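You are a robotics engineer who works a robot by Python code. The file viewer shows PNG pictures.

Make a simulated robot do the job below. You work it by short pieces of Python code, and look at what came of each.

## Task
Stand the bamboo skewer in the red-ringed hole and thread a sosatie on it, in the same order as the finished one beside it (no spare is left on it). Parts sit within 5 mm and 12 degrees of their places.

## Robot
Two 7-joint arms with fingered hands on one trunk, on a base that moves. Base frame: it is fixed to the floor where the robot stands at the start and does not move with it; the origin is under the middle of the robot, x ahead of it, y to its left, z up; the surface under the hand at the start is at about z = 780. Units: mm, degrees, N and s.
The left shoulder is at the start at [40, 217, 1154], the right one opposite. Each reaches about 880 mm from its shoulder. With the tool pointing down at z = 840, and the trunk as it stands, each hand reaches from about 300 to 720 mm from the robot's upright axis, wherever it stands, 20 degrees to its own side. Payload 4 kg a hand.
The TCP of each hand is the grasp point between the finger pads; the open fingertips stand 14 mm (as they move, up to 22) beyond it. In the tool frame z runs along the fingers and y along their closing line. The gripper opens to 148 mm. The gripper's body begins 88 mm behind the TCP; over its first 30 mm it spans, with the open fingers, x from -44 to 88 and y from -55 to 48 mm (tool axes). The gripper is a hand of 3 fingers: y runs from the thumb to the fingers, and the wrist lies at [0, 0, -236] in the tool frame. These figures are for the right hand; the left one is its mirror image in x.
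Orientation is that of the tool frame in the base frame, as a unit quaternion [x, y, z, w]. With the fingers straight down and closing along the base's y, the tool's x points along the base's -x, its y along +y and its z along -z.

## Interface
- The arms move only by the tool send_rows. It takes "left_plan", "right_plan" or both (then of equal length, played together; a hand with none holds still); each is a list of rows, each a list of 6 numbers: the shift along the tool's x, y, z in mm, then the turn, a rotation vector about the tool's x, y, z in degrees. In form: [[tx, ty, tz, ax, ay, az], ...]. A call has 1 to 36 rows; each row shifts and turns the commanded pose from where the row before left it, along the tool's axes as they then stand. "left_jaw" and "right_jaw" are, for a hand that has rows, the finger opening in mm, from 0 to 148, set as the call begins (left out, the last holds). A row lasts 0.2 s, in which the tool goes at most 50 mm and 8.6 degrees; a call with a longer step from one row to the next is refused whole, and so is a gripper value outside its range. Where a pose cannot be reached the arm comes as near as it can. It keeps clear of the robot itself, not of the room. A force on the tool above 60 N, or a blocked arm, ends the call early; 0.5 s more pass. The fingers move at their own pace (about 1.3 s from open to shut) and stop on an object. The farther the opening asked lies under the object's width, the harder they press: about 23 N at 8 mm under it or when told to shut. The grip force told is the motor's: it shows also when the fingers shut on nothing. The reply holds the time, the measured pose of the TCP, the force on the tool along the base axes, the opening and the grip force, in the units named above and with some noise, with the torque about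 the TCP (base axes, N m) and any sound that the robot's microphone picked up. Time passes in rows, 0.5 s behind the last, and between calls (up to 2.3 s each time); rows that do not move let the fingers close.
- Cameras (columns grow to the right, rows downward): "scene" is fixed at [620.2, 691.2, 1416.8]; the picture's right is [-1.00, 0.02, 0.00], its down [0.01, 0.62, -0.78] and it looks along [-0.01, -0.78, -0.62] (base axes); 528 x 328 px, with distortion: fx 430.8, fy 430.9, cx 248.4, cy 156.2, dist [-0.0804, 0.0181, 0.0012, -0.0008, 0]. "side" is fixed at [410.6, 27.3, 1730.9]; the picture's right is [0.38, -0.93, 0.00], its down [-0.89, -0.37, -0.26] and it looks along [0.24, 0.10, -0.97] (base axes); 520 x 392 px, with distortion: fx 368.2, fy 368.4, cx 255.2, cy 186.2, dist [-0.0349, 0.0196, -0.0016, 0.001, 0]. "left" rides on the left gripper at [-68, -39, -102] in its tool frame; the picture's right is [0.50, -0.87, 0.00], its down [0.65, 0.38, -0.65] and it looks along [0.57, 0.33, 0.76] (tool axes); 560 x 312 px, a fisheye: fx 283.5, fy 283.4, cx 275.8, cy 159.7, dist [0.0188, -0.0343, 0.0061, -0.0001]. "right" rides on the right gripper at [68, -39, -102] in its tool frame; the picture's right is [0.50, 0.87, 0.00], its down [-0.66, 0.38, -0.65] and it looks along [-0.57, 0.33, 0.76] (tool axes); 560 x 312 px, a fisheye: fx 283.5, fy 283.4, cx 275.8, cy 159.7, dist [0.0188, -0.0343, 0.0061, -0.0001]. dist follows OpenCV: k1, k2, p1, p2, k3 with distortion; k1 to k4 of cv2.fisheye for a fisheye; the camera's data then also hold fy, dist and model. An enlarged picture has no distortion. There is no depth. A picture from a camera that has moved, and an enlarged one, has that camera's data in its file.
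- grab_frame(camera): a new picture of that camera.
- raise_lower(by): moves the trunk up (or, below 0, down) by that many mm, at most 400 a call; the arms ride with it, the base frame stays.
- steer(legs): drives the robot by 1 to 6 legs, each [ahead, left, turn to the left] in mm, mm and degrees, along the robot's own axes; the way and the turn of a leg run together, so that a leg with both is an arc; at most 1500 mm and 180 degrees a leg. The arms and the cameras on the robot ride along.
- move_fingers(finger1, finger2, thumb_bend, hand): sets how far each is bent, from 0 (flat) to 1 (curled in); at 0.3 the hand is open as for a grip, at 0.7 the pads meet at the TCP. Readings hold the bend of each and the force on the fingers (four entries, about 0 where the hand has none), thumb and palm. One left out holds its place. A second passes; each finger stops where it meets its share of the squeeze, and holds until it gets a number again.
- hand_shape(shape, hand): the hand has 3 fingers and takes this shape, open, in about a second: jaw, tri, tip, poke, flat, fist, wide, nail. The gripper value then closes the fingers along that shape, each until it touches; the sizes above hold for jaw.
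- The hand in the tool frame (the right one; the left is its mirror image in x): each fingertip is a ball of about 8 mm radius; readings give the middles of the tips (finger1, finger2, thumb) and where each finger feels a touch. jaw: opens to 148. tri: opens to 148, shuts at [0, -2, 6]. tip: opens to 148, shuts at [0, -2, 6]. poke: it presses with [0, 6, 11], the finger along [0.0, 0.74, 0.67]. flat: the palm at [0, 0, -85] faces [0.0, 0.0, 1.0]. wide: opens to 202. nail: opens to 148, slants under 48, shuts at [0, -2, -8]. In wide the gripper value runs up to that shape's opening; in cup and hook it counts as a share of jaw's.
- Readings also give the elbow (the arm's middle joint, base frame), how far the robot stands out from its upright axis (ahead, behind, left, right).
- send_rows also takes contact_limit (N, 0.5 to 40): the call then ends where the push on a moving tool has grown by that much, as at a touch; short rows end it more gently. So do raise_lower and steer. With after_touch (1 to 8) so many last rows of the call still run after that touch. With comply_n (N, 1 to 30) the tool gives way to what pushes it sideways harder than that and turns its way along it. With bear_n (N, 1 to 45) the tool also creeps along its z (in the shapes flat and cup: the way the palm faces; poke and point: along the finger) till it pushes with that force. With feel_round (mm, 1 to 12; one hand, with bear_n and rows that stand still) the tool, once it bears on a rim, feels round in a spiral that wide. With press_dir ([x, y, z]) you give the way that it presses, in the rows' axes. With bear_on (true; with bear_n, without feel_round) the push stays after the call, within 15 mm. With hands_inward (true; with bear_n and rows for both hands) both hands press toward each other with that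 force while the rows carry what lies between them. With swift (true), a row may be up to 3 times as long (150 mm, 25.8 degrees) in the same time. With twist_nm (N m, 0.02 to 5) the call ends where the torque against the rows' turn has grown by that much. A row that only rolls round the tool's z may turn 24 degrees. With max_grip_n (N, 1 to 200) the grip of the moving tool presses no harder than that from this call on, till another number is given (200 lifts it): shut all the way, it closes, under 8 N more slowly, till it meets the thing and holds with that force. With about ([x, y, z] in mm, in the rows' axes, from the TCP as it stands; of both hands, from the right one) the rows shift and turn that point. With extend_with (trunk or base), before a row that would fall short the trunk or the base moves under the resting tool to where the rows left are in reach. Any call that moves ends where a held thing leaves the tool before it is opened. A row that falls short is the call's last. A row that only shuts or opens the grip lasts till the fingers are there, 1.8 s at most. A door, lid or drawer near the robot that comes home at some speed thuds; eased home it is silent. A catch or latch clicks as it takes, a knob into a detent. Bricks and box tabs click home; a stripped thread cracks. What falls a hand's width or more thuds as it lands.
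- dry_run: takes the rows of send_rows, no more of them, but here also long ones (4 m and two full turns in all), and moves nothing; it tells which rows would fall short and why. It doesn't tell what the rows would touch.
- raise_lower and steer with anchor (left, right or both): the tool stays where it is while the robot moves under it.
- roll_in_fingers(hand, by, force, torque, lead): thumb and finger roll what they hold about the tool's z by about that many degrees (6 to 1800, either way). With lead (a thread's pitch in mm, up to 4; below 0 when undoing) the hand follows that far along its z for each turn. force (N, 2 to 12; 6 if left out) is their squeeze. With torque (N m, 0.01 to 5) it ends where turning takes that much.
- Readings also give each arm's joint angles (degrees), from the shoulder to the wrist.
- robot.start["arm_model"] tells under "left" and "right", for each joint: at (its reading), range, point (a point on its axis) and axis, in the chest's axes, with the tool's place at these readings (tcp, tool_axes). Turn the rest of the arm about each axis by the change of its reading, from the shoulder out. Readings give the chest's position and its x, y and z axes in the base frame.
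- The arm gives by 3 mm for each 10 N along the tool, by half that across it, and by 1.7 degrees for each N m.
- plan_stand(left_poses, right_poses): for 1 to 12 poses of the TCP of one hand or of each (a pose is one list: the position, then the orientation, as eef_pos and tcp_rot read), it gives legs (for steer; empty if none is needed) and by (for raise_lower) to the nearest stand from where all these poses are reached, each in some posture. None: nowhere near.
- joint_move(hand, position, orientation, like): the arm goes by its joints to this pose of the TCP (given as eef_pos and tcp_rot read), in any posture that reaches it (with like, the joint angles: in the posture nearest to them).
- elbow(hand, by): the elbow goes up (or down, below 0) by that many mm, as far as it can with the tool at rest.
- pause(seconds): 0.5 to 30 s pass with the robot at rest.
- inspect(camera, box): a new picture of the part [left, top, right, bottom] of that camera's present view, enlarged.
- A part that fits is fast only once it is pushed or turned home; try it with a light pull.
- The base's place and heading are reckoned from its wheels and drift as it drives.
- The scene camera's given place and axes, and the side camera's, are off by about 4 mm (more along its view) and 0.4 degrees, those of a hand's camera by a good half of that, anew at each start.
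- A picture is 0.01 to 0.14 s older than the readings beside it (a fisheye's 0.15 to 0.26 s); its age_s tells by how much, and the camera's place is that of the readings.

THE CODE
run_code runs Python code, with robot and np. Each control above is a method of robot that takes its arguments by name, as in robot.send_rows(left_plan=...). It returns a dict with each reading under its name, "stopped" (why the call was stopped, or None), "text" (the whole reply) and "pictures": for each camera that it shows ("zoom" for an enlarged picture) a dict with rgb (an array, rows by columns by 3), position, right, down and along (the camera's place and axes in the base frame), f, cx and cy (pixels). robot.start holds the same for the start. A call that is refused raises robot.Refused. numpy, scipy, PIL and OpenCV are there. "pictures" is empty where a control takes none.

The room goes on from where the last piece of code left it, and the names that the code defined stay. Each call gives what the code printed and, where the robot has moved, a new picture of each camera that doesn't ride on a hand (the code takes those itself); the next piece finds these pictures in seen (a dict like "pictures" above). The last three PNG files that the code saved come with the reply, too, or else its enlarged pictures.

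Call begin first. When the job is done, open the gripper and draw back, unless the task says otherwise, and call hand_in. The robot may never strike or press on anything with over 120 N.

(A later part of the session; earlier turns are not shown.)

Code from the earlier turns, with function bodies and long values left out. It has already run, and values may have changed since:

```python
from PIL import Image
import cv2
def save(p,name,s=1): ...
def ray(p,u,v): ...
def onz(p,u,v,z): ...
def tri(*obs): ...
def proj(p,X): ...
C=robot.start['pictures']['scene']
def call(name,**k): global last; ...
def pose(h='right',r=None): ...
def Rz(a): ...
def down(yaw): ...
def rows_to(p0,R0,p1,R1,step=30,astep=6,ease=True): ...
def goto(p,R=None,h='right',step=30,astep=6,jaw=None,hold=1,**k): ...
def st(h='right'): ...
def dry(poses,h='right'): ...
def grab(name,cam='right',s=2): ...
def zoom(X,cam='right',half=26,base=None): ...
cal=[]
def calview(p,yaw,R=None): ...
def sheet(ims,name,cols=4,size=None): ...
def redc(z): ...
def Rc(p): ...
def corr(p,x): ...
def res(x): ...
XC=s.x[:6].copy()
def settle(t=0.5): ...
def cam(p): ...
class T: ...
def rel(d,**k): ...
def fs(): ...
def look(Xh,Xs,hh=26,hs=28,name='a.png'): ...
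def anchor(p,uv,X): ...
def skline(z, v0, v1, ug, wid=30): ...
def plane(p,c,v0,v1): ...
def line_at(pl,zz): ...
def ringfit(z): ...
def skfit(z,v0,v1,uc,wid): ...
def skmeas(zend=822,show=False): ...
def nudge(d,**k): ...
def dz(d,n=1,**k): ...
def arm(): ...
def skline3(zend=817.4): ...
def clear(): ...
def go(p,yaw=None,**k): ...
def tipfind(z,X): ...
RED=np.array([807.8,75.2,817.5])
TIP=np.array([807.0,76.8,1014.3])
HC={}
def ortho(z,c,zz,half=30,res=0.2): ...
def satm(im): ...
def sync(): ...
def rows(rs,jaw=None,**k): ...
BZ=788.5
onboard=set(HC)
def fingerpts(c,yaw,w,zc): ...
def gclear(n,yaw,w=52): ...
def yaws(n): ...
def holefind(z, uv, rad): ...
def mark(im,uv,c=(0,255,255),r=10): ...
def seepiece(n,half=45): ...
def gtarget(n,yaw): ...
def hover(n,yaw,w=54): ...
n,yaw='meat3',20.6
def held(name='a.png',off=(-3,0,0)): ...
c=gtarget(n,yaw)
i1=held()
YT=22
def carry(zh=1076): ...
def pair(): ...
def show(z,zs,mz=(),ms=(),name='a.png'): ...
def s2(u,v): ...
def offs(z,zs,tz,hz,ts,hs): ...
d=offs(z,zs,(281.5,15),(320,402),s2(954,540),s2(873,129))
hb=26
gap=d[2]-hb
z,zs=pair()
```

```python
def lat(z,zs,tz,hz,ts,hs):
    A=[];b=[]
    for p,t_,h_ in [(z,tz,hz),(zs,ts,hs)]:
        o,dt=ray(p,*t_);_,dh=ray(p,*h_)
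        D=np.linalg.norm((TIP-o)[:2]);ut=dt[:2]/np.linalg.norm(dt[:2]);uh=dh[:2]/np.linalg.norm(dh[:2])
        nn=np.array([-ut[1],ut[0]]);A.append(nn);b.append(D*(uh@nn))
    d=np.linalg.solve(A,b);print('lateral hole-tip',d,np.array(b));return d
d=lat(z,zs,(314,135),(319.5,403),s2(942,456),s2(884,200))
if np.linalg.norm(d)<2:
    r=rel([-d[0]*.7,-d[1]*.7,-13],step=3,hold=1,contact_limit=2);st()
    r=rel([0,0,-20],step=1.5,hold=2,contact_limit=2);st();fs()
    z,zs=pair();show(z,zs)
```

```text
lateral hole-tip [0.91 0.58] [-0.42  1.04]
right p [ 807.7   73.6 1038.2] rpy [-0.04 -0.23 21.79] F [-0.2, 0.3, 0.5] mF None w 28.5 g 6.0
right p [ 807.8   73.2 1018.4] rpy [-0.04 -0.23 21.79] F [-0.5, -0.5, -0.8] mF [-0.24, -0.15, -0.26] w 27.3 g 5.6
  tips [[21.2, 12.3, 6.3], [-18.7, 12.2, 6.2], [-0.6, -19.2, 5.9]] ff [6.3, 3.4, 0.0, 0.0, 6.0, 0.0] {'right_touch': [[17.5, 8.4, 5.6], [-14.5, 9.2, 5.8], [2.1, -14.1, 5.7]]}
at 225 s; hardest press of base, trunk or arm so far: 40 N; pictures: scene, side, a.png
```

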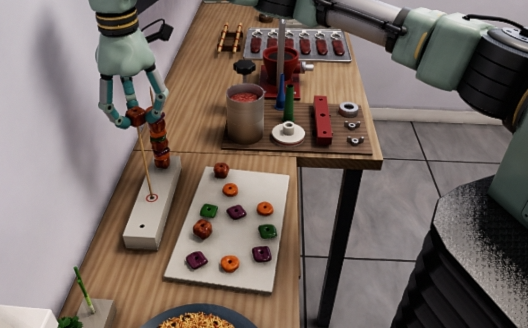

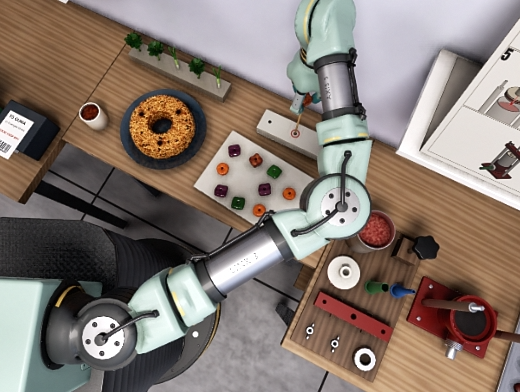

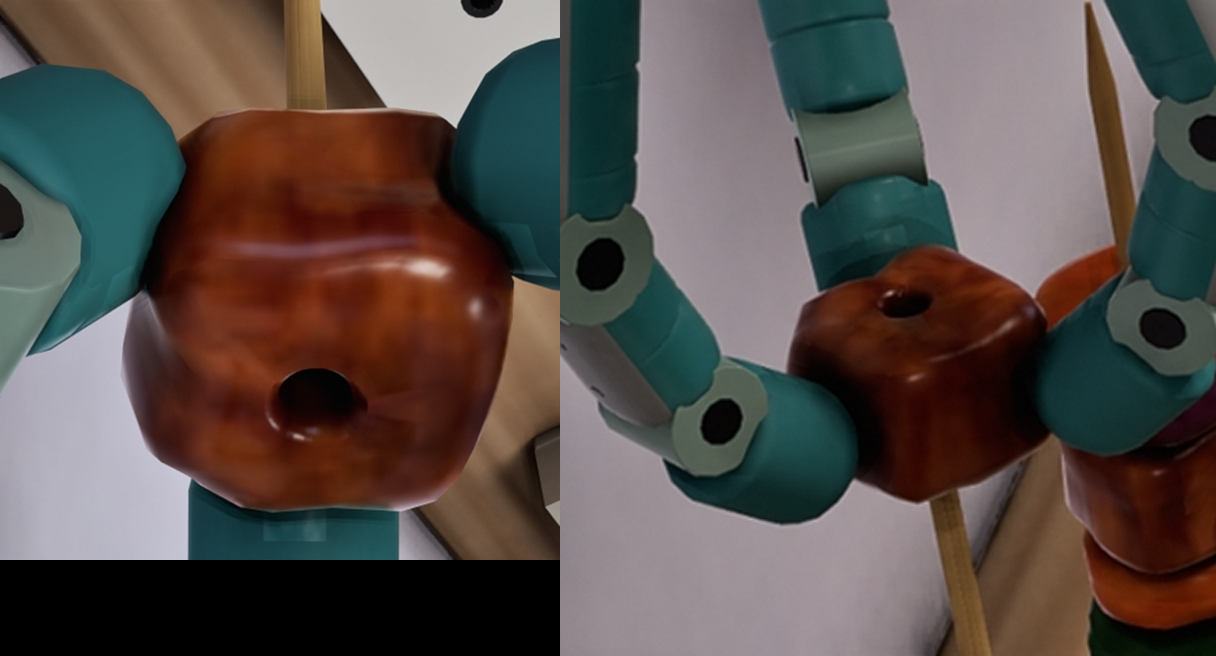

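```python
r=rel([0.2,-0.3,-35],step=4,hold=1,contact_limit=3);st()
if not r['stopped']:
    r=go([T.p[0]+.2,T.p[1]-.4,941],step=4,hold=2,contact_limit=3);st();fs();print('  clear',clear())
b=grab('g7');zs=zoom([803,76,975],cam='scene',half=50,base=C);save(zs,'a.png',2)
```

```text
right p [807.8  73.9 982.9] rpy [-0.16 -0.2  21.9 ] F [-0.4, 0.3, -0.8] mF None w 27.6 g 6.3
right p [807.6  73.  940.3] rpy [-0.16 -0.2  21.9 ] F [0.1, 0.3, -0.5] mF [0.04, -0.24, -0.55] w 27.6 g 6.0
  tips [[20.4, 11.9, 5.5], [-19.6, 11.2, 4.5], [-0.5, -20.8, 5.8]] ff [6.2, 3.8, 0.1, 0.0, 6.1, 0.0] {'right_touch': [[16.0, 7.8, 5.7], [-13.9, 8.6, 4.7], [2.5, -13.8, 5.6]]}
  clear 111.14587513221389
at 232 s; hardest press of base, trunk or arm so far: 40 N; pictures: scene, side, g7.png, a.png
```

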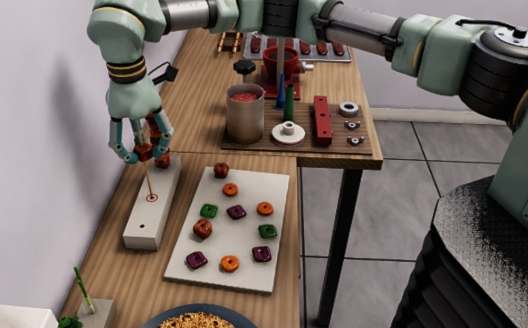

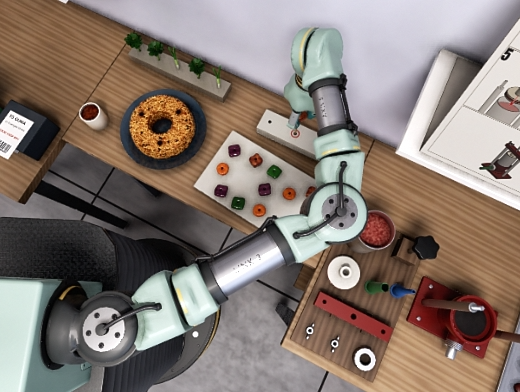

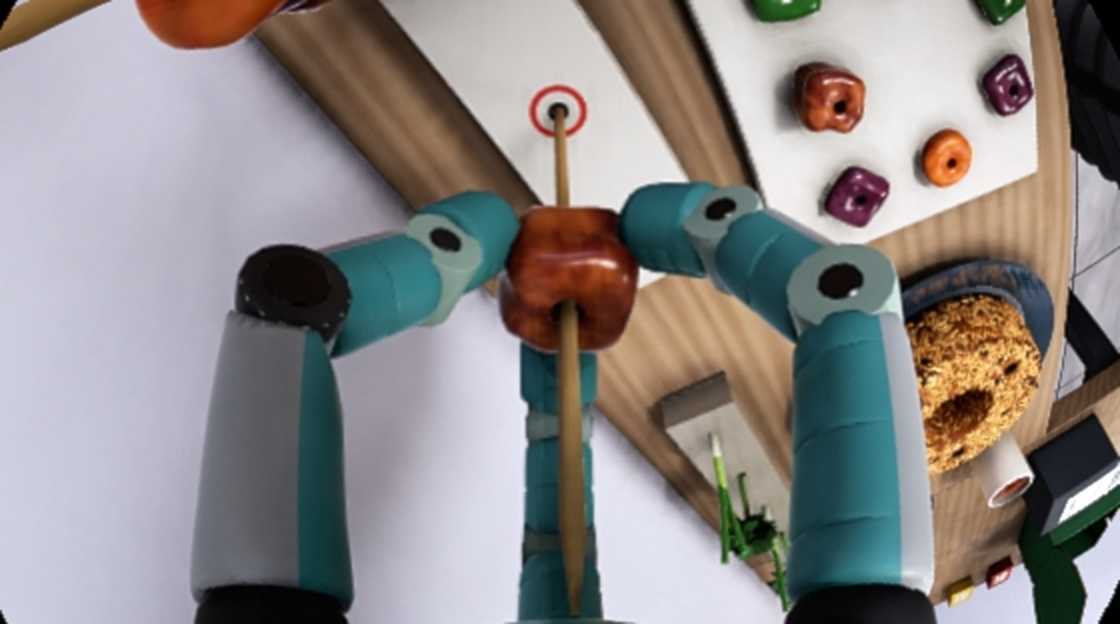

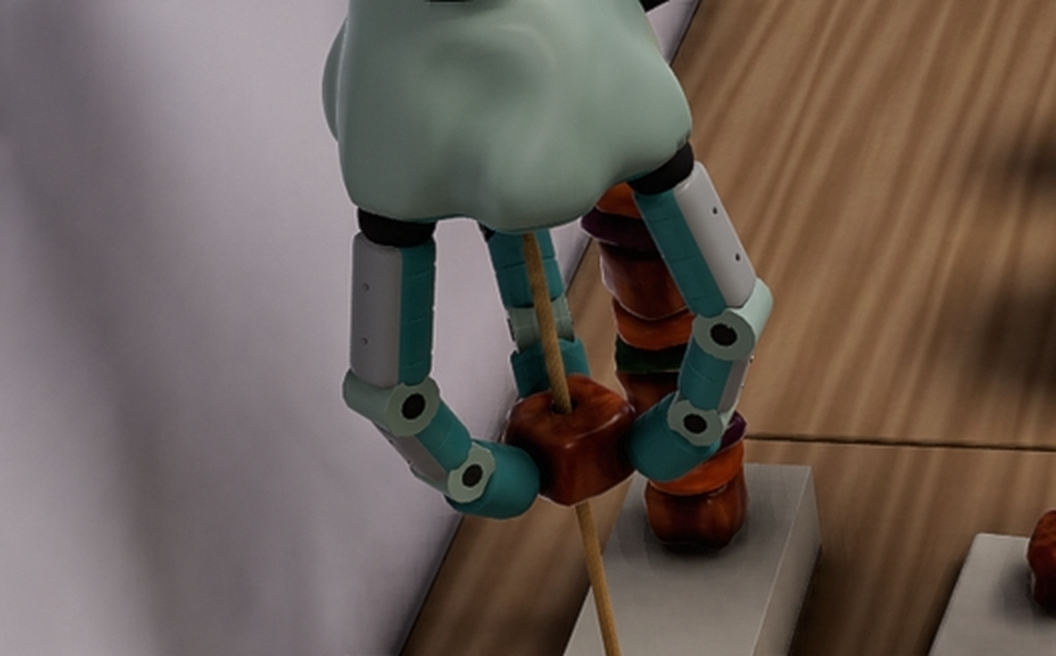

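```python
def release(w=46):
    r=rows([[0]*6]*5,jaw=w);st();fs()
    print([l for l in r['text'].split('\n') if not l.startswith(('left','right_','chest','trunk','robot','stands','time'))])
def withdraw():
    r=go([T.p[0],T.p[1],1050],step=10,hold=0,contact_limit=3);st()
    return r
def skewerpic(name='a.png'):
    zs=robot.inspect(camera='scene',box=[105,95,205,215])['pictures']['zoom'];save(zs,name,2);return zs
rel([0,0,-3],step=1.5,contact_limit=2);st()
release();withdraw();skewerpic();onboard.discard(n)
```

```text
right p [807.7  73.9 938.5] rpy [-0.04 -0.23 21.79] F [-0.4, 0.2, -1.7] mF [0.12, 0.12, -0.27] w 27.6 g 6.1
  >> heard: thud
right p [807.7  73.9 938.5] rpy [-0.16 -0.2  21.9 ] F [0.1, 0.0, -0.4] mF [-0.08, -0.06, -0.05] w 46.6 g 0.1
  tips [[25.9, 15.2, 5.9], [-27.1, 15.7, 6.1], [0.0, -31.0, 6.3]] ff [0.0, 0.0, 0.0, 0.1, 0.0, 0.1] {}
["right joints allow a turn about the tool's z of: [130.0, -240.0]", 'heard: thud', 'hardest press of base, trunk or arm so far: 40 N', 'stops so far: 1']
right p [ 808.    73.9 1052.1] rpy [-0.16 -0.2  21.79] F [0.4, -0.2, 0.1] mF None w 46.6 g 0.0
at 240 s; hardest press of base, trunk or arm so far: 40 N; pictures: scene, side, a.png
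```

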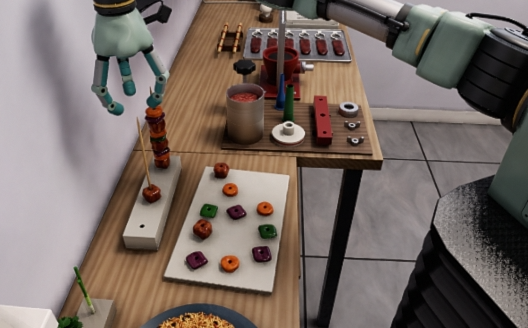

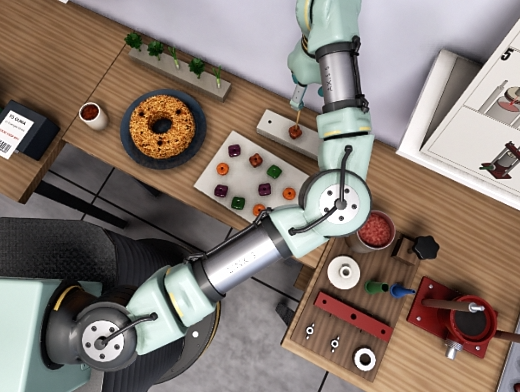

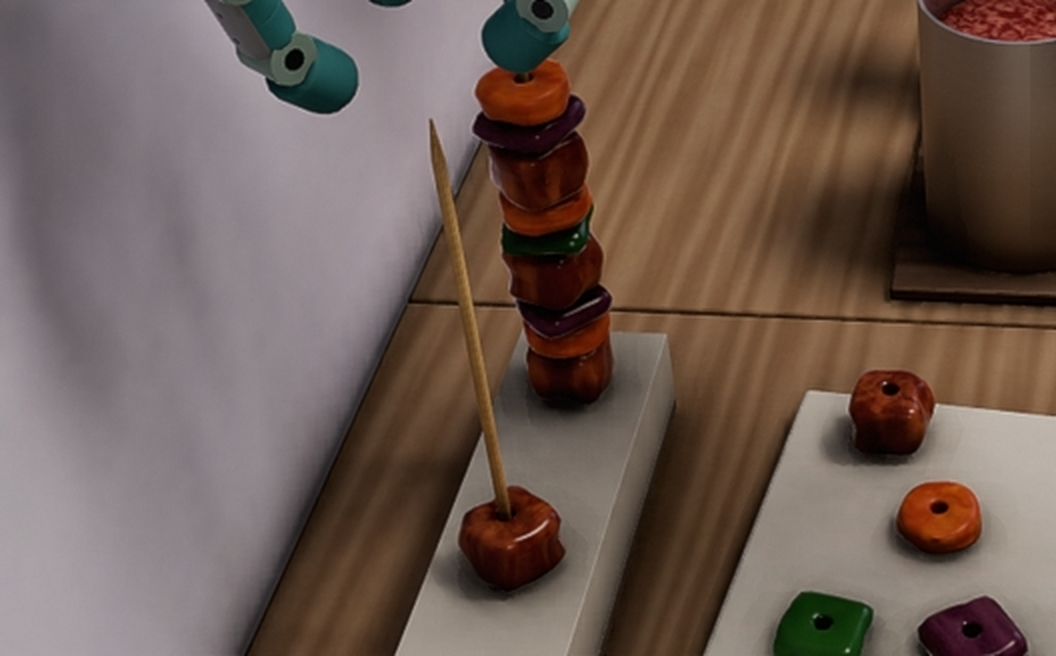

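```python
def leave(): go([715,100,1058],step=25,hold=0)
leave()
n,yaw='apr1',5
X=hover(n,yaw,w=50)
```

```text
pose off by [-2.79  2.64  2.  ]
right p [650.8 220.9 825.1] rpy [-0.1   0.23  5.16] F [1.0, 0.2, 0.8] mF [-0.01, -0.02, 0.11] w 50.2 g 0.2
  elbow [546.5, -42.7, 1088.5] chest [165.5, 380.9, 1158.2] [0.0031, 0.0013, 1.0] ['hardest press of base, trunk or arm so far: 40 N']
apr1 seen at [650.22 216.52 800.96] survey [650.39 219.56 800.96] T [650.44 219.73 824.98] meas [650.8 220.9 825.1]
at 247 s; hardest press of base, trunk or arm so far: 40 N; pictures: scene, side, a.png
```

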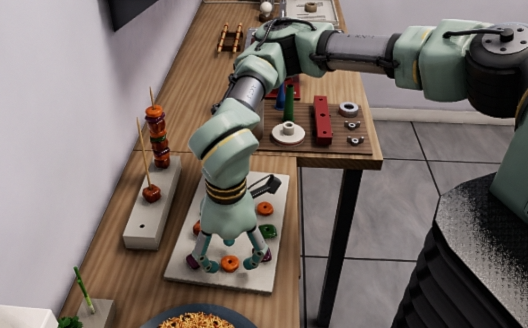

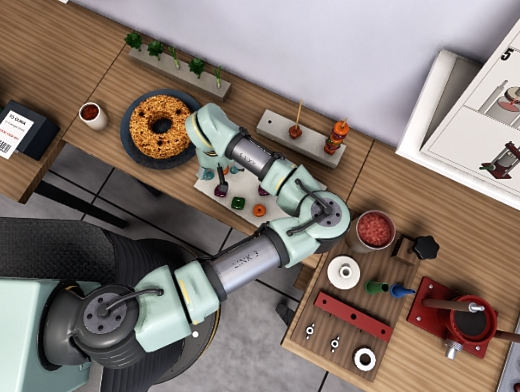

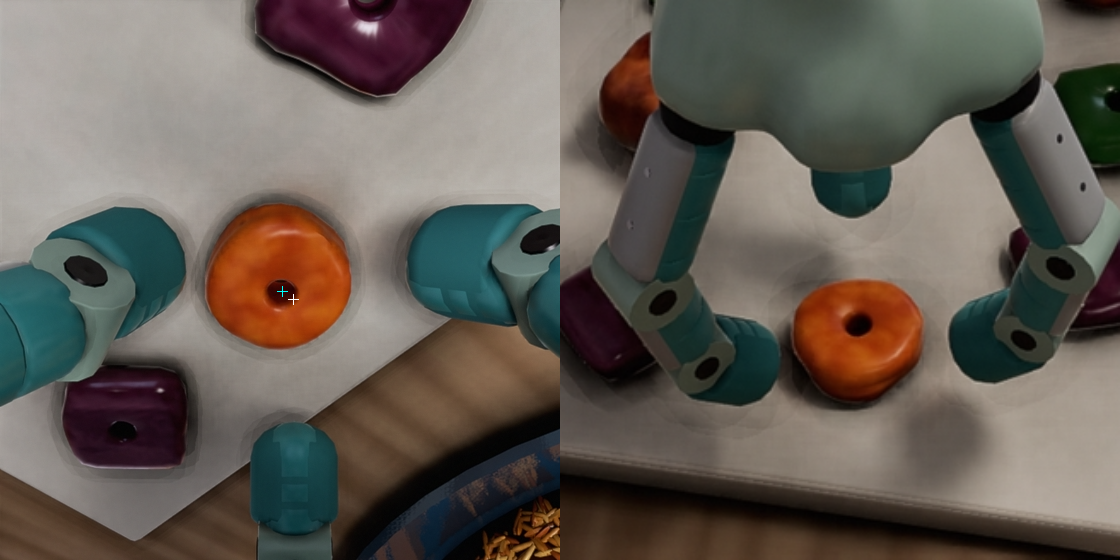

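```python
Ms=[c['P'][1].T@Rc(c['b']) for c in cal];U_,_,V_=np.linalg.svd(np.mean(Ms,0));RM=U_@V_
TM=np.array([68.2,-39.4,-101.6])
def rigid(z):
    q=dict(z);q['position']=T.p+T.R@TM;q['right'],q['down'],q['along']=(T.R@RM).T;return corr(q,XC)
def seepiece(n,half=60):
    z=rigid(zoom(HC[n],half=half));uv0=proj(z,HC[n])[0]
    rad=3.2*z['f']/((HC[n]-z['position'])@z['along']);uv=holefind(z,uv0,rad)
    dn=proj(z,HC[n]+[0,0,1])[0]-uv0;uv=np.array(uv)+dn*(1.2 if 'meat' in n else 0.7)
    X=onz(z,*uv,HC[n][2])
    a=z['rgb'].copy();mark(a,uv);mark(a,proj(z,[T.p[0],T.p[1],HC[n][2]])[0],(255,255,255))
    print(n,'seen at',X,'survey',HC[n],'T',T.p)
    return X,a
X,a=seepiece(n)
c=X+gtarget(n,yaw)-HC[n]
go([c[0],c[1],810],yaw,step=4,hold=2,contact_limit=3);st()
X,a=seepiece(n)
r=go([T.p[0],T.p[1],799],yaw,step=1,hold=1,contact_limit=2);st();fs()
sheet([a]+held(),'a.png',3)
```

```text
apr1 seen at [651.12 216.44 800.96] survey [650.39 219.56 800.96] T [650.44 219.73 824.98]
right p [650.1 218.6 810. ] rpy [-0.1   0.23  5.16] F [-0.2, -0.6, -0.9] mF [0.3, -0.29, -0.24] w 50.2 g 0.1
apr1 seen at [651.4  217.47 800.96] survey [650.39 219.56 800.96] T [650.99 216.71 810.  ]
STOPPED: stopped in row 8 (right hand): the force on the tool changed by as much as was asked; the commanded pose now lies on the row's line, as far along as the tool got
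right p [650.5 217.6 807.3] rpy [0.01 0.23 5.16] F [0.0, 0.1, 2.0] mF None w 50.8 g 0.0
  tips [[27.5, 16.0, 5.3], [-28.9, 15.1, 5.8], [0.5, -33.5, 5.6]] ff [0.1, 0.6, 0.0, 0.0, 0.0, 0.1] {'right_touch': [None, [-27.4, 17.5, 14.8], None]}
at 251 s; hardest press of base, trunk or arm so far: 40 N; pictures: scene, side, a.png
```

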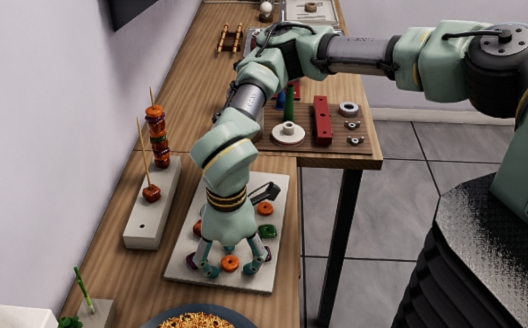

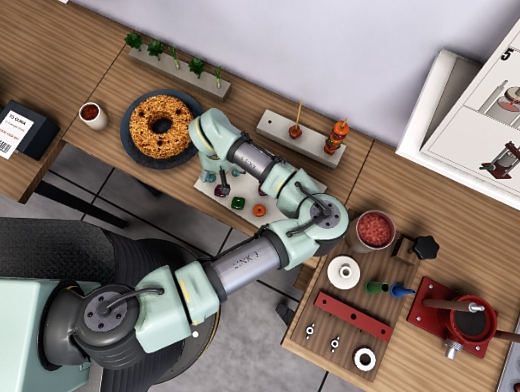

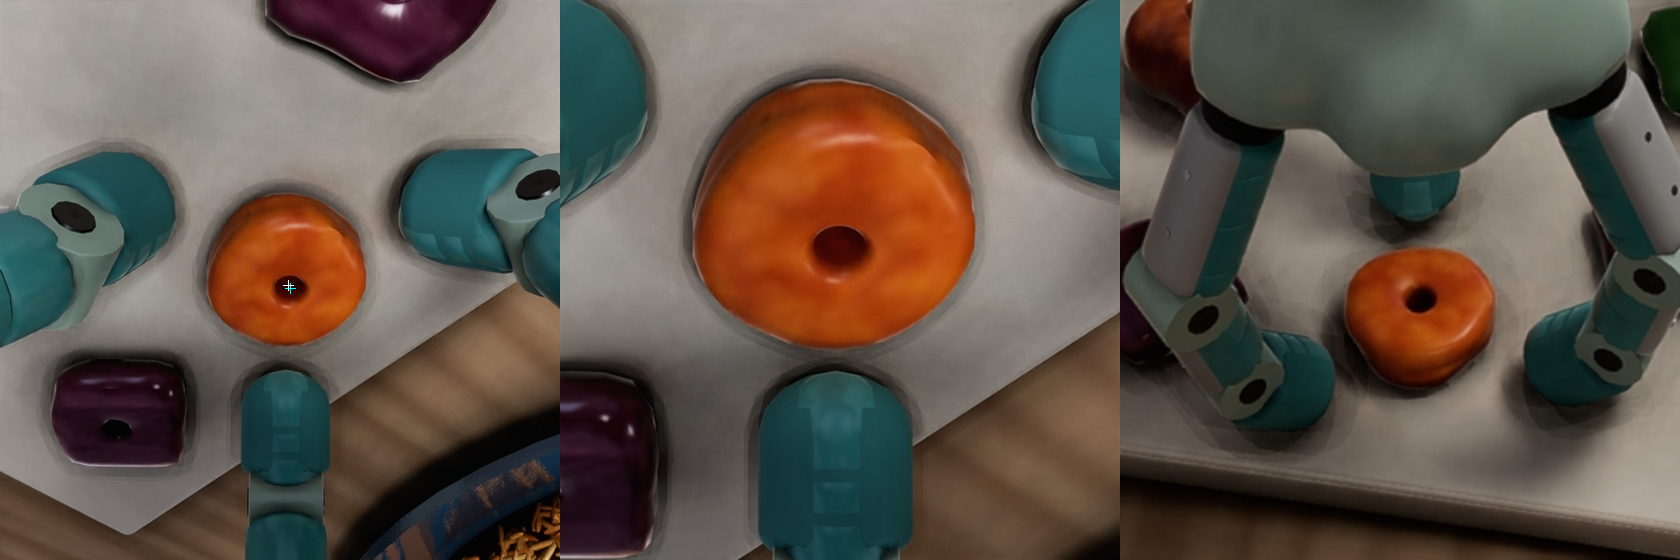

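```python
DZ=3.5
XC[:3]+=RM.T@np.array([0,0,-DZ]);BZ+=DZ;TIP[2]+=DZ;RED[2]+=DZ
for k in HC: HC[k][2]+=DZ
def grip():
    rows([[0]*6]*10,jaw=0,max_grip_n=6);st();fs()
    i1=held()
    rel([0,0,25],step=4);st();fs()
    sheet(i1+held(),'a.png',2)
rel([0,0,0.7],hold=1);st()
grip()
```

```text
right p [651.1 217.1 808.1] rpy [-0.1   0.23  5.16] F [0.0, -0.2, -0.1] mF None w 49.9 g 0.0
right p [651.2 217.1 808.3] rpy [-0.1   0.23  5.16] F [0.8, -0.6, 0.3] mF [0.08, 0.0, 0.26] w 30.2 g 3.7
  tips [[19.2, 10.8, 4.8], [-18.5, 9.4, 5.3], [0.0, -23.3, 5.8]] ff [3.6, 3.3, 0.0, 0.1, 2.8, 0.0] {'right_touch': [[13.6, 8.1, 6.3], [-13.2, 9.3, 6.1], [1.9, -16.7, 6.1]]}
right p [649.7 216.2 832. ] rpy [-0.1   0.23  5.16] F [0.1, 0.2, 0.2] mF [0.01, 0.06, 0.31] w 31.3 g 4.2
  tips [[19.9, 11.1, 5.3], [-19.1, 10.6, 6.3], [0.0, -23.2, 4.8]] ff [3.4, 2.9, 0.1, 0.0, 3.0, 0.1] {'right_touch': [[13.9, 8.3, 5.6], [-12.1, 8.8, 6.3], [1.2, -17.4, 5.0]]}
at 257 s; hardest press of base, trunk or arm so far: 40 N; pictures: scene, side, a.png
```

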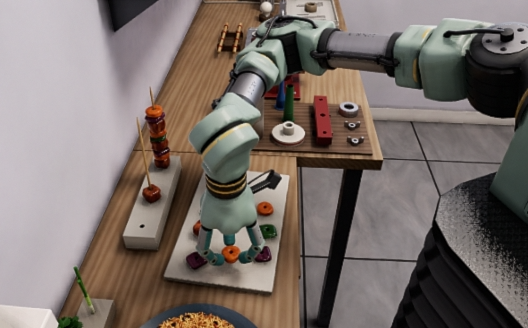

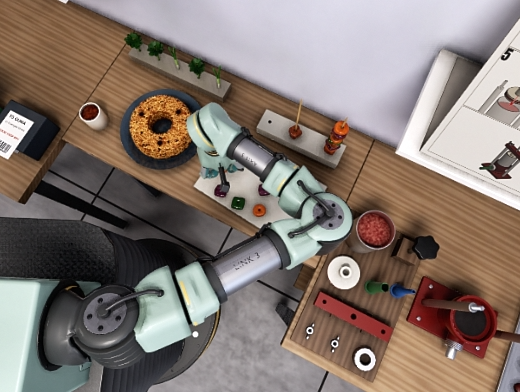

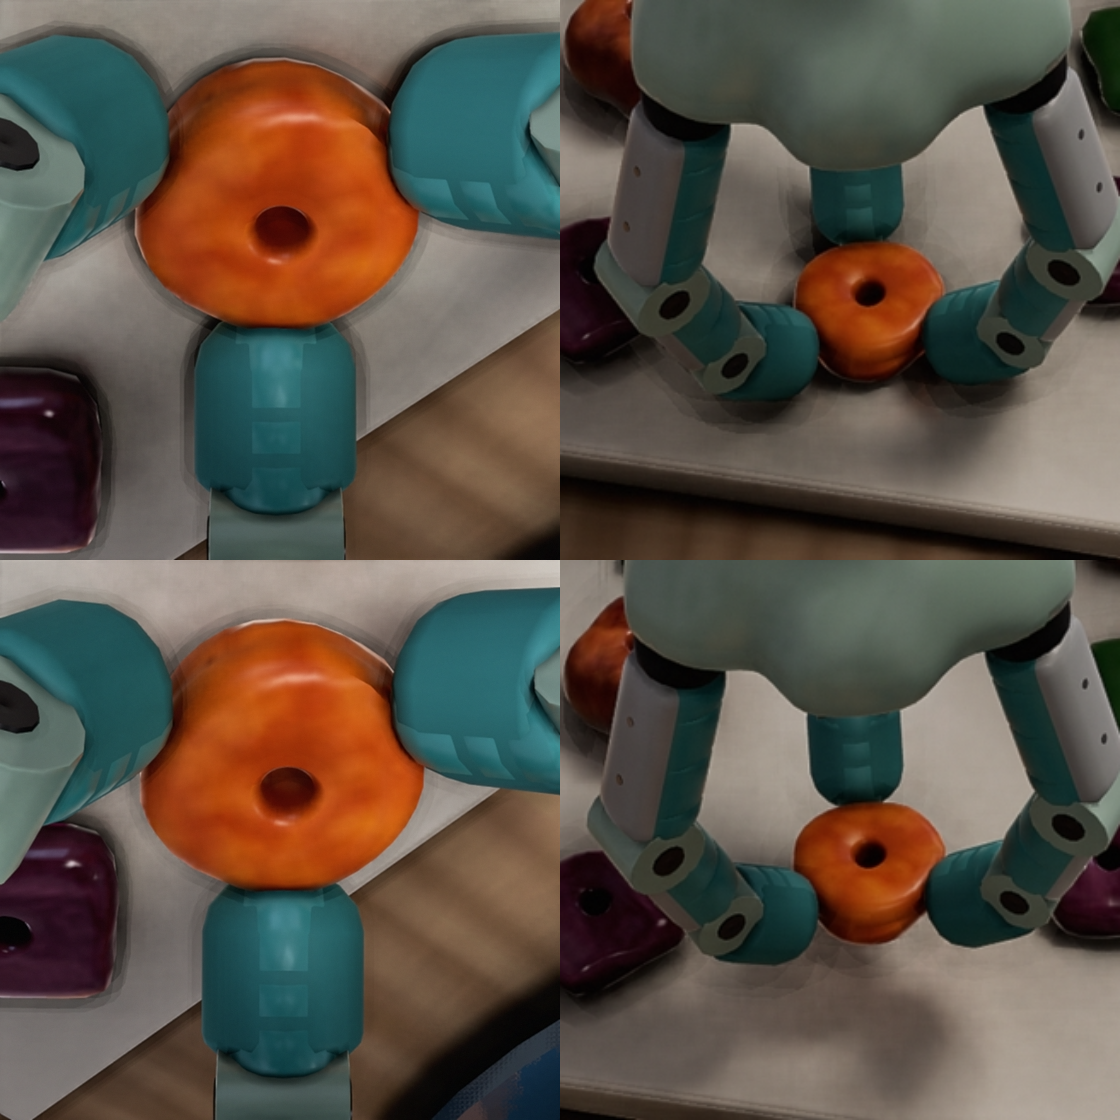

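```python
carry(1068);z,zs=pair();show(z,zs);print(proj(z,TIP))
```

```text
right p [ 806.6   76.4 1069. ] rpy [ 0.05 -0.36 22.15] F [0.0, 0.0, 0.4] mF [-0.12, -0.01, -0.46] w 31.2 g 5.9
  tips [[19.0, 10.5, 4.4], [-18.1, 11.5, 5.1], [0.4, -22.4, 5.0]] ff [5.2, 4.2, 0.0, 0.0, 4.1, 0.0] {'right_touch': [[13.7, 9.2, 5.6], [-13.3, 9.1, 4.4], [2.3, -18.0, 5.5]]}
  clear 119.77777965794346
[[281.82  46.66]]
at 265 s; hardest press of base, trunk or arm so far: 40 N; pictures: scene, side, a.png
```

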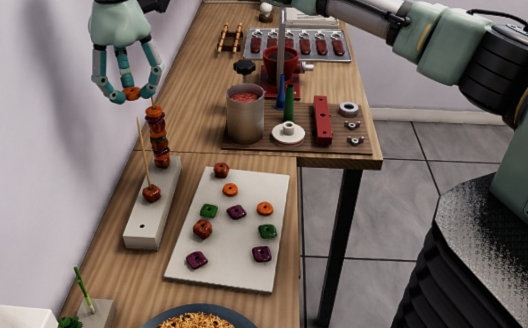

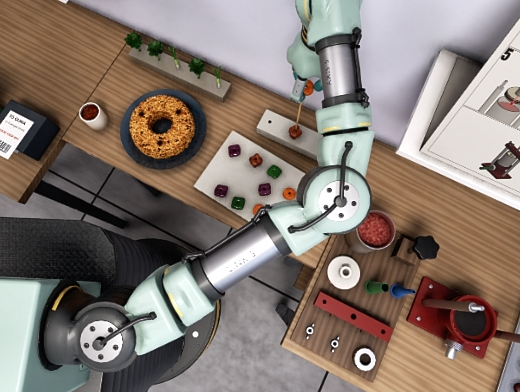

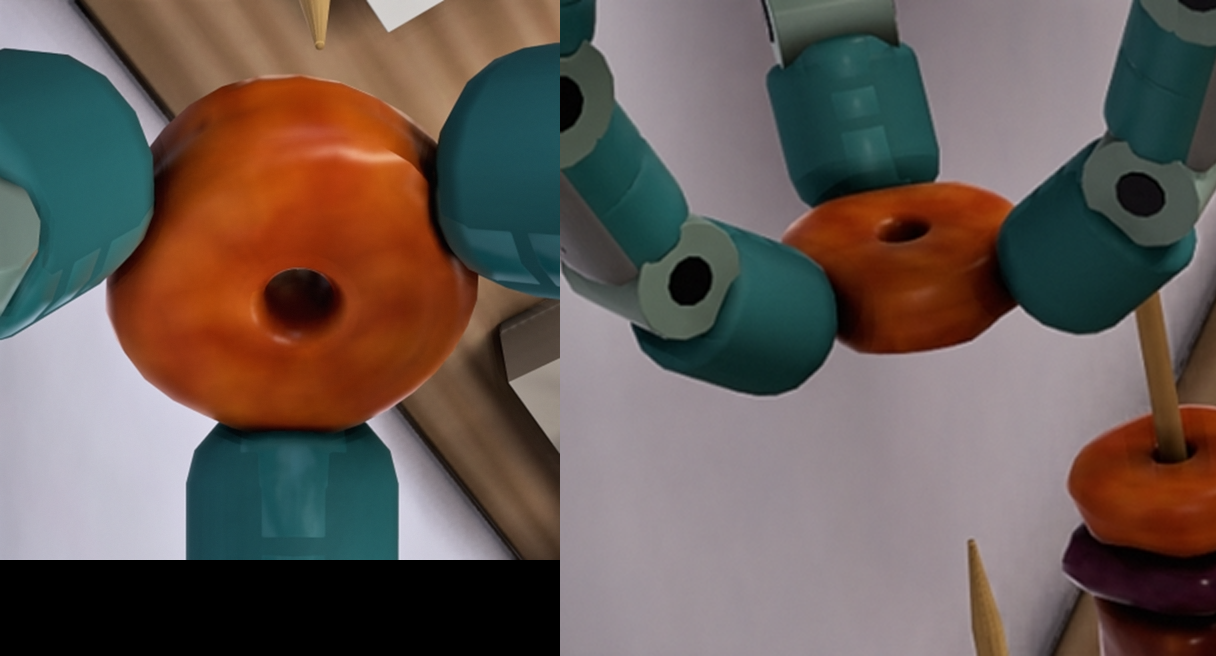

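```python
def approach(tz,hz,ts,hs,hb):
    global z,zs
    d=offs(z,zs,tz,hz,s2(*ts),s2(*hs));d2=lat(z,zs,tz,hz,s2(*ts),s2(*hs))
    T.hb=hb;T.gap=16
    rel([-d[0],-d[1],-(d[2]-hb-16)],step=6,hold=3);settle();st()
    z,zs=pair();show(z,zs)
approach((319.5,45.5),(301,304),(972,541),(903,229),13)
```

```text
tip seen at [ 803.62   79.23 1017.8 ] | hole-tip [ 1.68 -2.53 49.18] [0.26, 0.26] | hole-T [ 1.76 -2.47 -1.22]
lateral hole-tip [ 1.79 -2.09] [-2.65  1.13]
right p [ 803.6   79.3 1048.6] rpy [ 0.05 -0.36 22.15] F [0.5, 0.2, -0.3] mF [0.35, 0.08, -0.26] w 31.0 g 5.7
at 267 s; hardest press of base, trunk or arm so far: 40 N; pictures: scene, side, a.png
```

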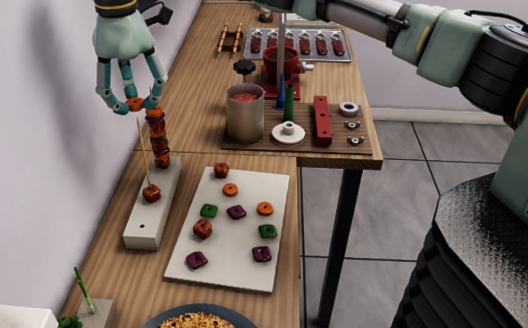

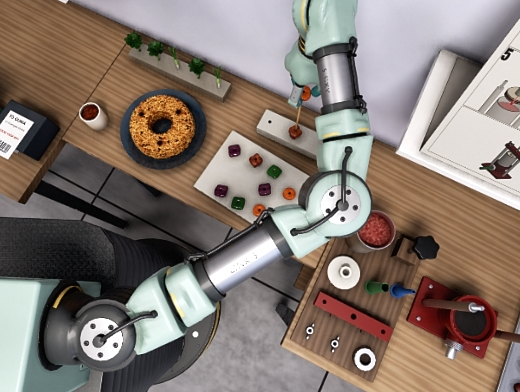

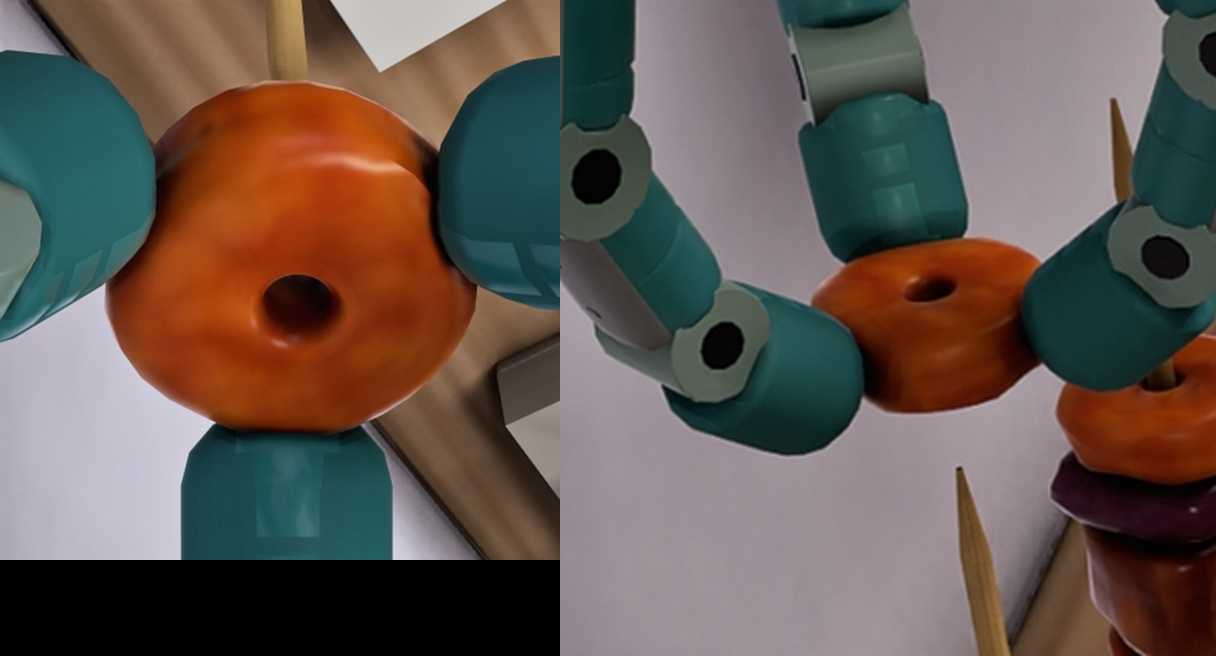

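```python
def thread(tz,hz,ts,hs,zend=941):
    global z,zs
    d=lat(z,zs,tz,hz,s2(*ts),s2(*hs))
    if np.linalg.norm(d)>2.6: print('too far');rel([-d[0],-d[1],0],hold=3);z,zs=pair();show(z,zs);return False
    r=rel([-d[0]*.7,-d[1]*.7,-13],step=3,hold=1,contact_limit=2);st()
    if not r['stopped']: r=rel([0,0,-(T.hb+9)],step=1.5,hold=2,contact_limit=2);st();fs()
    z,zs=pair();show(z,zs)
    return not r['stopped']
ok=thread((293,155),(299,309),(959,468),(929,288))
```

```text
lateral hole-tip [-0.56 -0.36] [ 0.24 -0.64]
right p [ 806.1   79.5 1035.6] rpy [ 0.05 -0.36 22.15] F [-0.3, -0.4, -0.4] mF None w 29.7 g 5.9
right p [ 806.    79.7 1013.1] rpy [ 0.07 -0.25 22.15] F [-0.2, 0.2, -0.1] mF [-0.22, 0.16, -0.1] w 30.7 g 5.8
  tips [[18.7, 12.1, 4.6], [-19.2, 10.4, 5.3], [0.4, -22.4, 5.0]] ff [5.3, 4.1, 0.0, 0.0, 4.0, 0.0] {'right_touch': [[13.3, 9.0, 5.6], [-12.7, 9.0, 4.6], [2.7, -17.2, 6.0]]}
at 274 s; hardest press of base, trunk or arm so far: 40 N; pictures: scene, side, a.png
```

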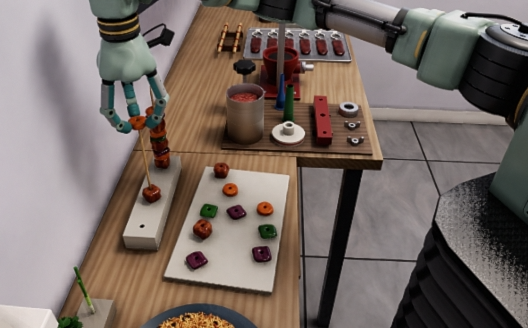

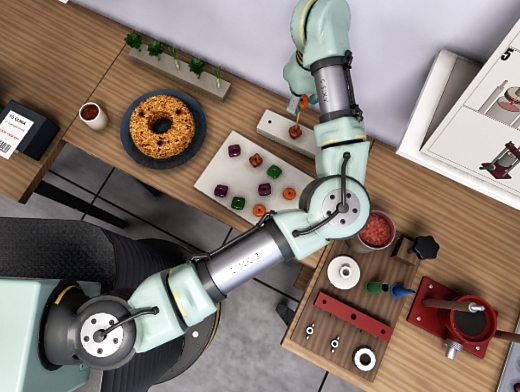

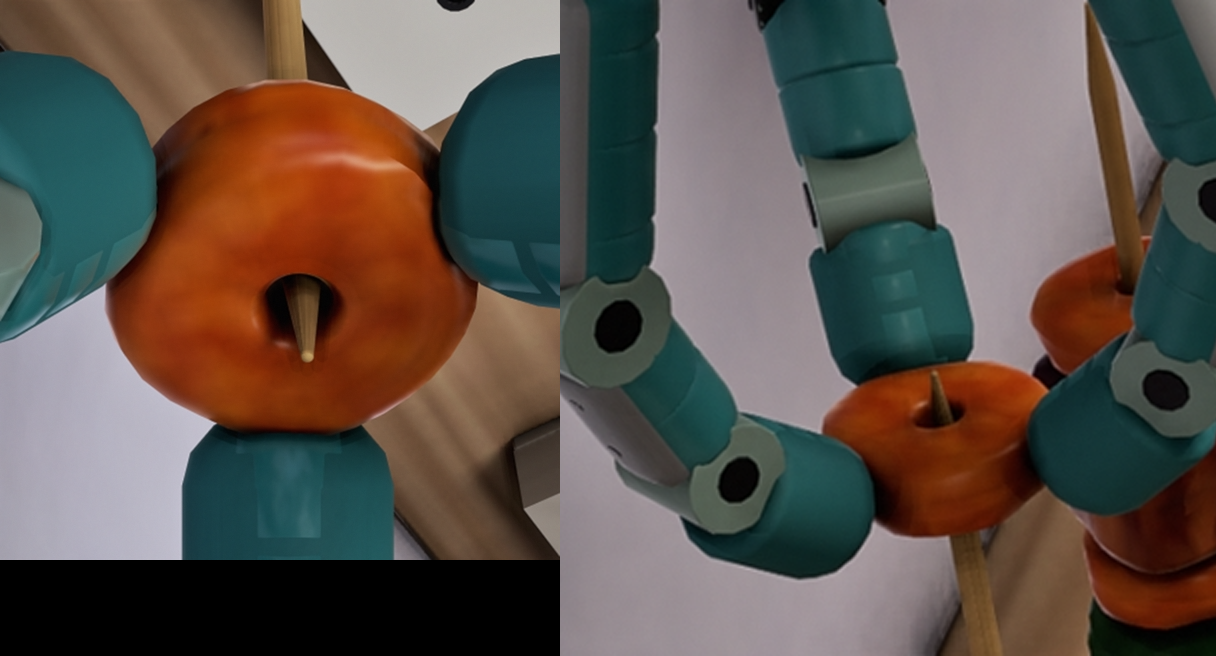

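```python
def lower(zend=941,off=(0,0)):
    tgt=0.6*(RED[:2]-np.array(off))+0.4*T.p[:2]
    r=go([tgt[0],tgt[1],zend],step=4,hold=2,contact_limit=3);st();fs();print('  clear',clear())
    return not r['stopped']
if lower(941,(-1,0)):
    release();withdraw();skewerpic('b.png');onboard.discard(n)
    leave()
    n,yaw='onion2',36.9
    X=hover(n,yaw,w=52)
```

```text
right p [808.   76.9 942.6] rpy [ 0.05 -0.36 22.15] F [-0.6, -1.2, 0.1] mF [-0.16, 0.17, -0.1] w 30.2 g 6.0
  tips [[18.9, 12.3, 6.0], [-18.3, 11.0, 5.6], [0.4, -22.4, 5.0]] ff [5.5, 4.6, 0.1, 0.0, 3.9, 0.0] {'right_touch': [[14.2, 9.4, 5.9], [-12.9, 9.0, 5.8], [2.5, -16.8, 5.8]]}
  clear 112.67045705246483
right p [808.2  76.9 942.2] rpy [ 0.05 -0.36 22.15] F [-0.5, 0.0, -0.7] mF [0.03, 0.11, 0.08] w 45.4 g 0.0
  tips [[25.4, 16.3, 6.3], [-27.0, 15.6, 5.8], [-0.4, -30.3, 6.1]] ff [0.1, 0.0, 0.0, 0.0, 0.0, 0.0] {}
["right joints allow a turn about the tool's z of: [130.0, -240.0]", 'hardest press of base, trunk or arm so far: 40 N', 'stops so far: 1']
right p [ 806.    77.4 1049.2] rpy [ 0.32 -0.18 22.26] F [0.3, 0.2, -0.1] mF None w 45.4 g 0.0
right p [595.9 198.3 828.3] rpy [-0.15  0.29 36.72] F [0.0, -0.6, 0.0] mF [-0.11, -0.17, -0.05] w 52.1 g 0.0
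  elbow [521.7, -71.1, 1097.4] chest [164.7, 381.7, 1160.0] [0.0029, 0.0011, 1.0] ['hardest press of base, trunk or arm so far: 40 N']
onion2 seen at [595.99 199.79 804.02] survey [594.72 198.82 804.02] T [596.17 198.92 828.05]
at 293 s; hardest press of base, trunk or arm so far: 40 N; pictures: scene, side, b.png, a.png
```

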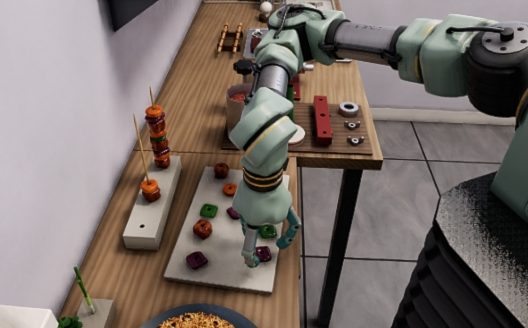

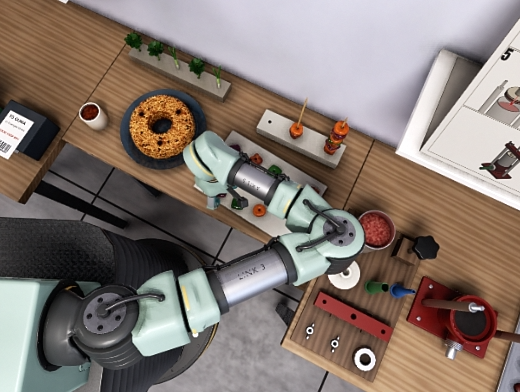

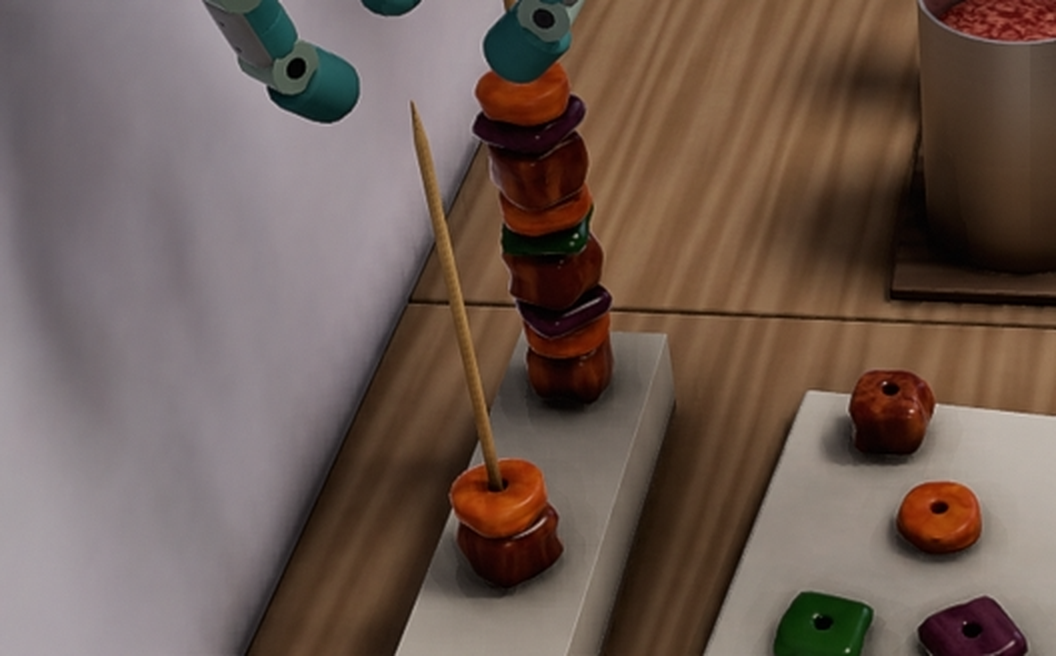

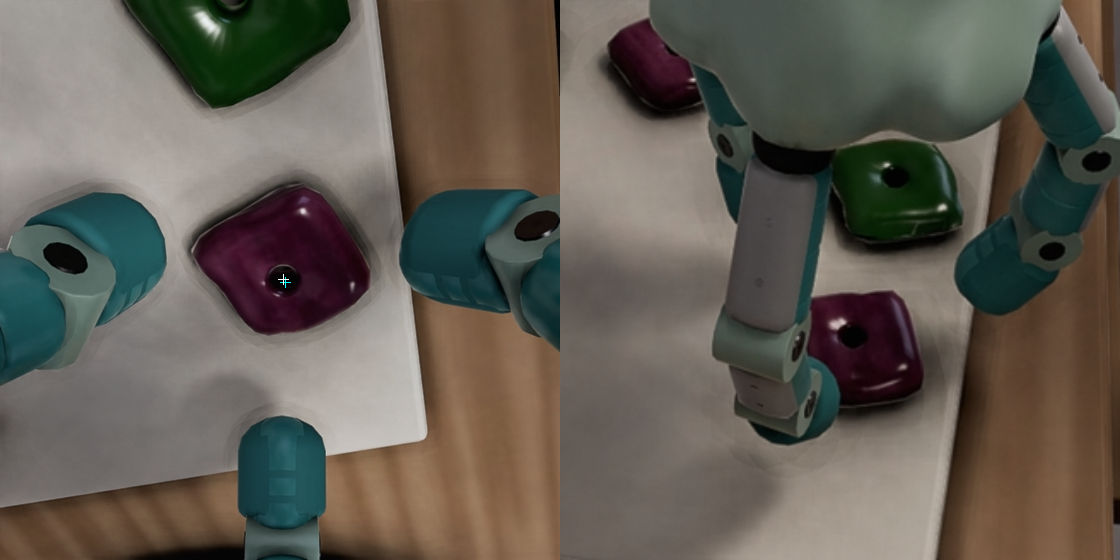

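```python
def pickflat(X,up=0.6):
    c=X+gtarget(n,yaw)-HC[n]
    r=go([c[0],c[1],812],yaw,step=4,hold=2,contact_limit=3);st()
    X,a=seepiece(n);c=X+gtarget(n,yaw)-HC[n]
    if r['stopped'] or np.linalg.norm(c[:2]-T.p[:2])>2.5: print('check');sheet([a]+held(),'a.png',3);return False
    r=go([(T.p[0]+c[0])/2,(T.p[1]+c[1])/2,804],yaw,step=1,hold=2,contact_limit=2);st();fs()
    if T.p[2]>809.5: print('early touch');sheet([a]+held(),'a.png',3);return False
    rel([0,0,up],hold=1);st();grip();return True
pickflat(X)
```

```text
right p [596.4 199.3 812.3] rpy [-0.15  0.29 36.72] F [0.2, -0.8, 0.7] mF [0.21, -0.38, 0.28] w 52.1 g 0.0
onion2 seen at [595.88 198.57 804.02] survey [594.72 198.82 804.02] T [597.35 199.88 812.04]
STOPPED: stopped in row 9 (right hand): the force on the tool changed by as much as was asked; the commanded pose now lies on the row's line, as far along as the tool got
right p [596.9 200.1 806.7] rpy [-0.15  0.29 36.72] F [-0.7, -0.6, 0.9] mF None w 52.1 g 0.1
  tips [[29.3, 17.3, 6.1], [-30.8, 16.7, 5.8], [-0.7, -33.4, 5.7]] ff [0.0, 0.7, 0.1, 0.0, 0.0, 0.0] {'right_touch': [None, [-28.5, 17.4, 14.6], None]}
right p [596.6 199.  807.7] rpy [-0.15  0.29 36.72] F [-0.6, 0.5, -0.2] mF None w 51.8 g 0.1
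right p [596.7 199.2 807.9] rpy [-0.15  0.29 36.72] F [0.9, -0.2, -0.3] mF [-0.03, -0.02, 0.31] w 32.2 g 6.4
  tips [[19.6, 10.9, 4.3], [-20.4, 12.8, 5.3], [-0.4, -23.5, 6.4]] ff [4.1, 4.4, 0.1, 0.1, 5.2, 0.0] {'right_touch': [[14.1, 7.6, 7.3], [-17.0, 7.5, 7.1], [-2.5, -18.0, 6.7]]}
right p [597.5 200.  832.1] rpy [-0.15  0.29 36.72] F [0.9, -0.9, -0.1] mF [-0.11, -0.13, -0.15] w 31.9 g 6.2
  tips [[19.6, 10.9, 4.3], [-21.6, 10.9, 5.6], [-0.4, -23.5, 6.4]] ff [3.9, 4.5, 0.1, 0.0, 5.0, 0.0] {'right_touch': [[13.4, 7.8, 6.8], [-17.0, 6.8, 7.0], [-3.4, -17.7, 8.3]]}
at 304 s; hardest press of base, trunk or arm so far: 40 N; pictures: scene, side, a.png
```

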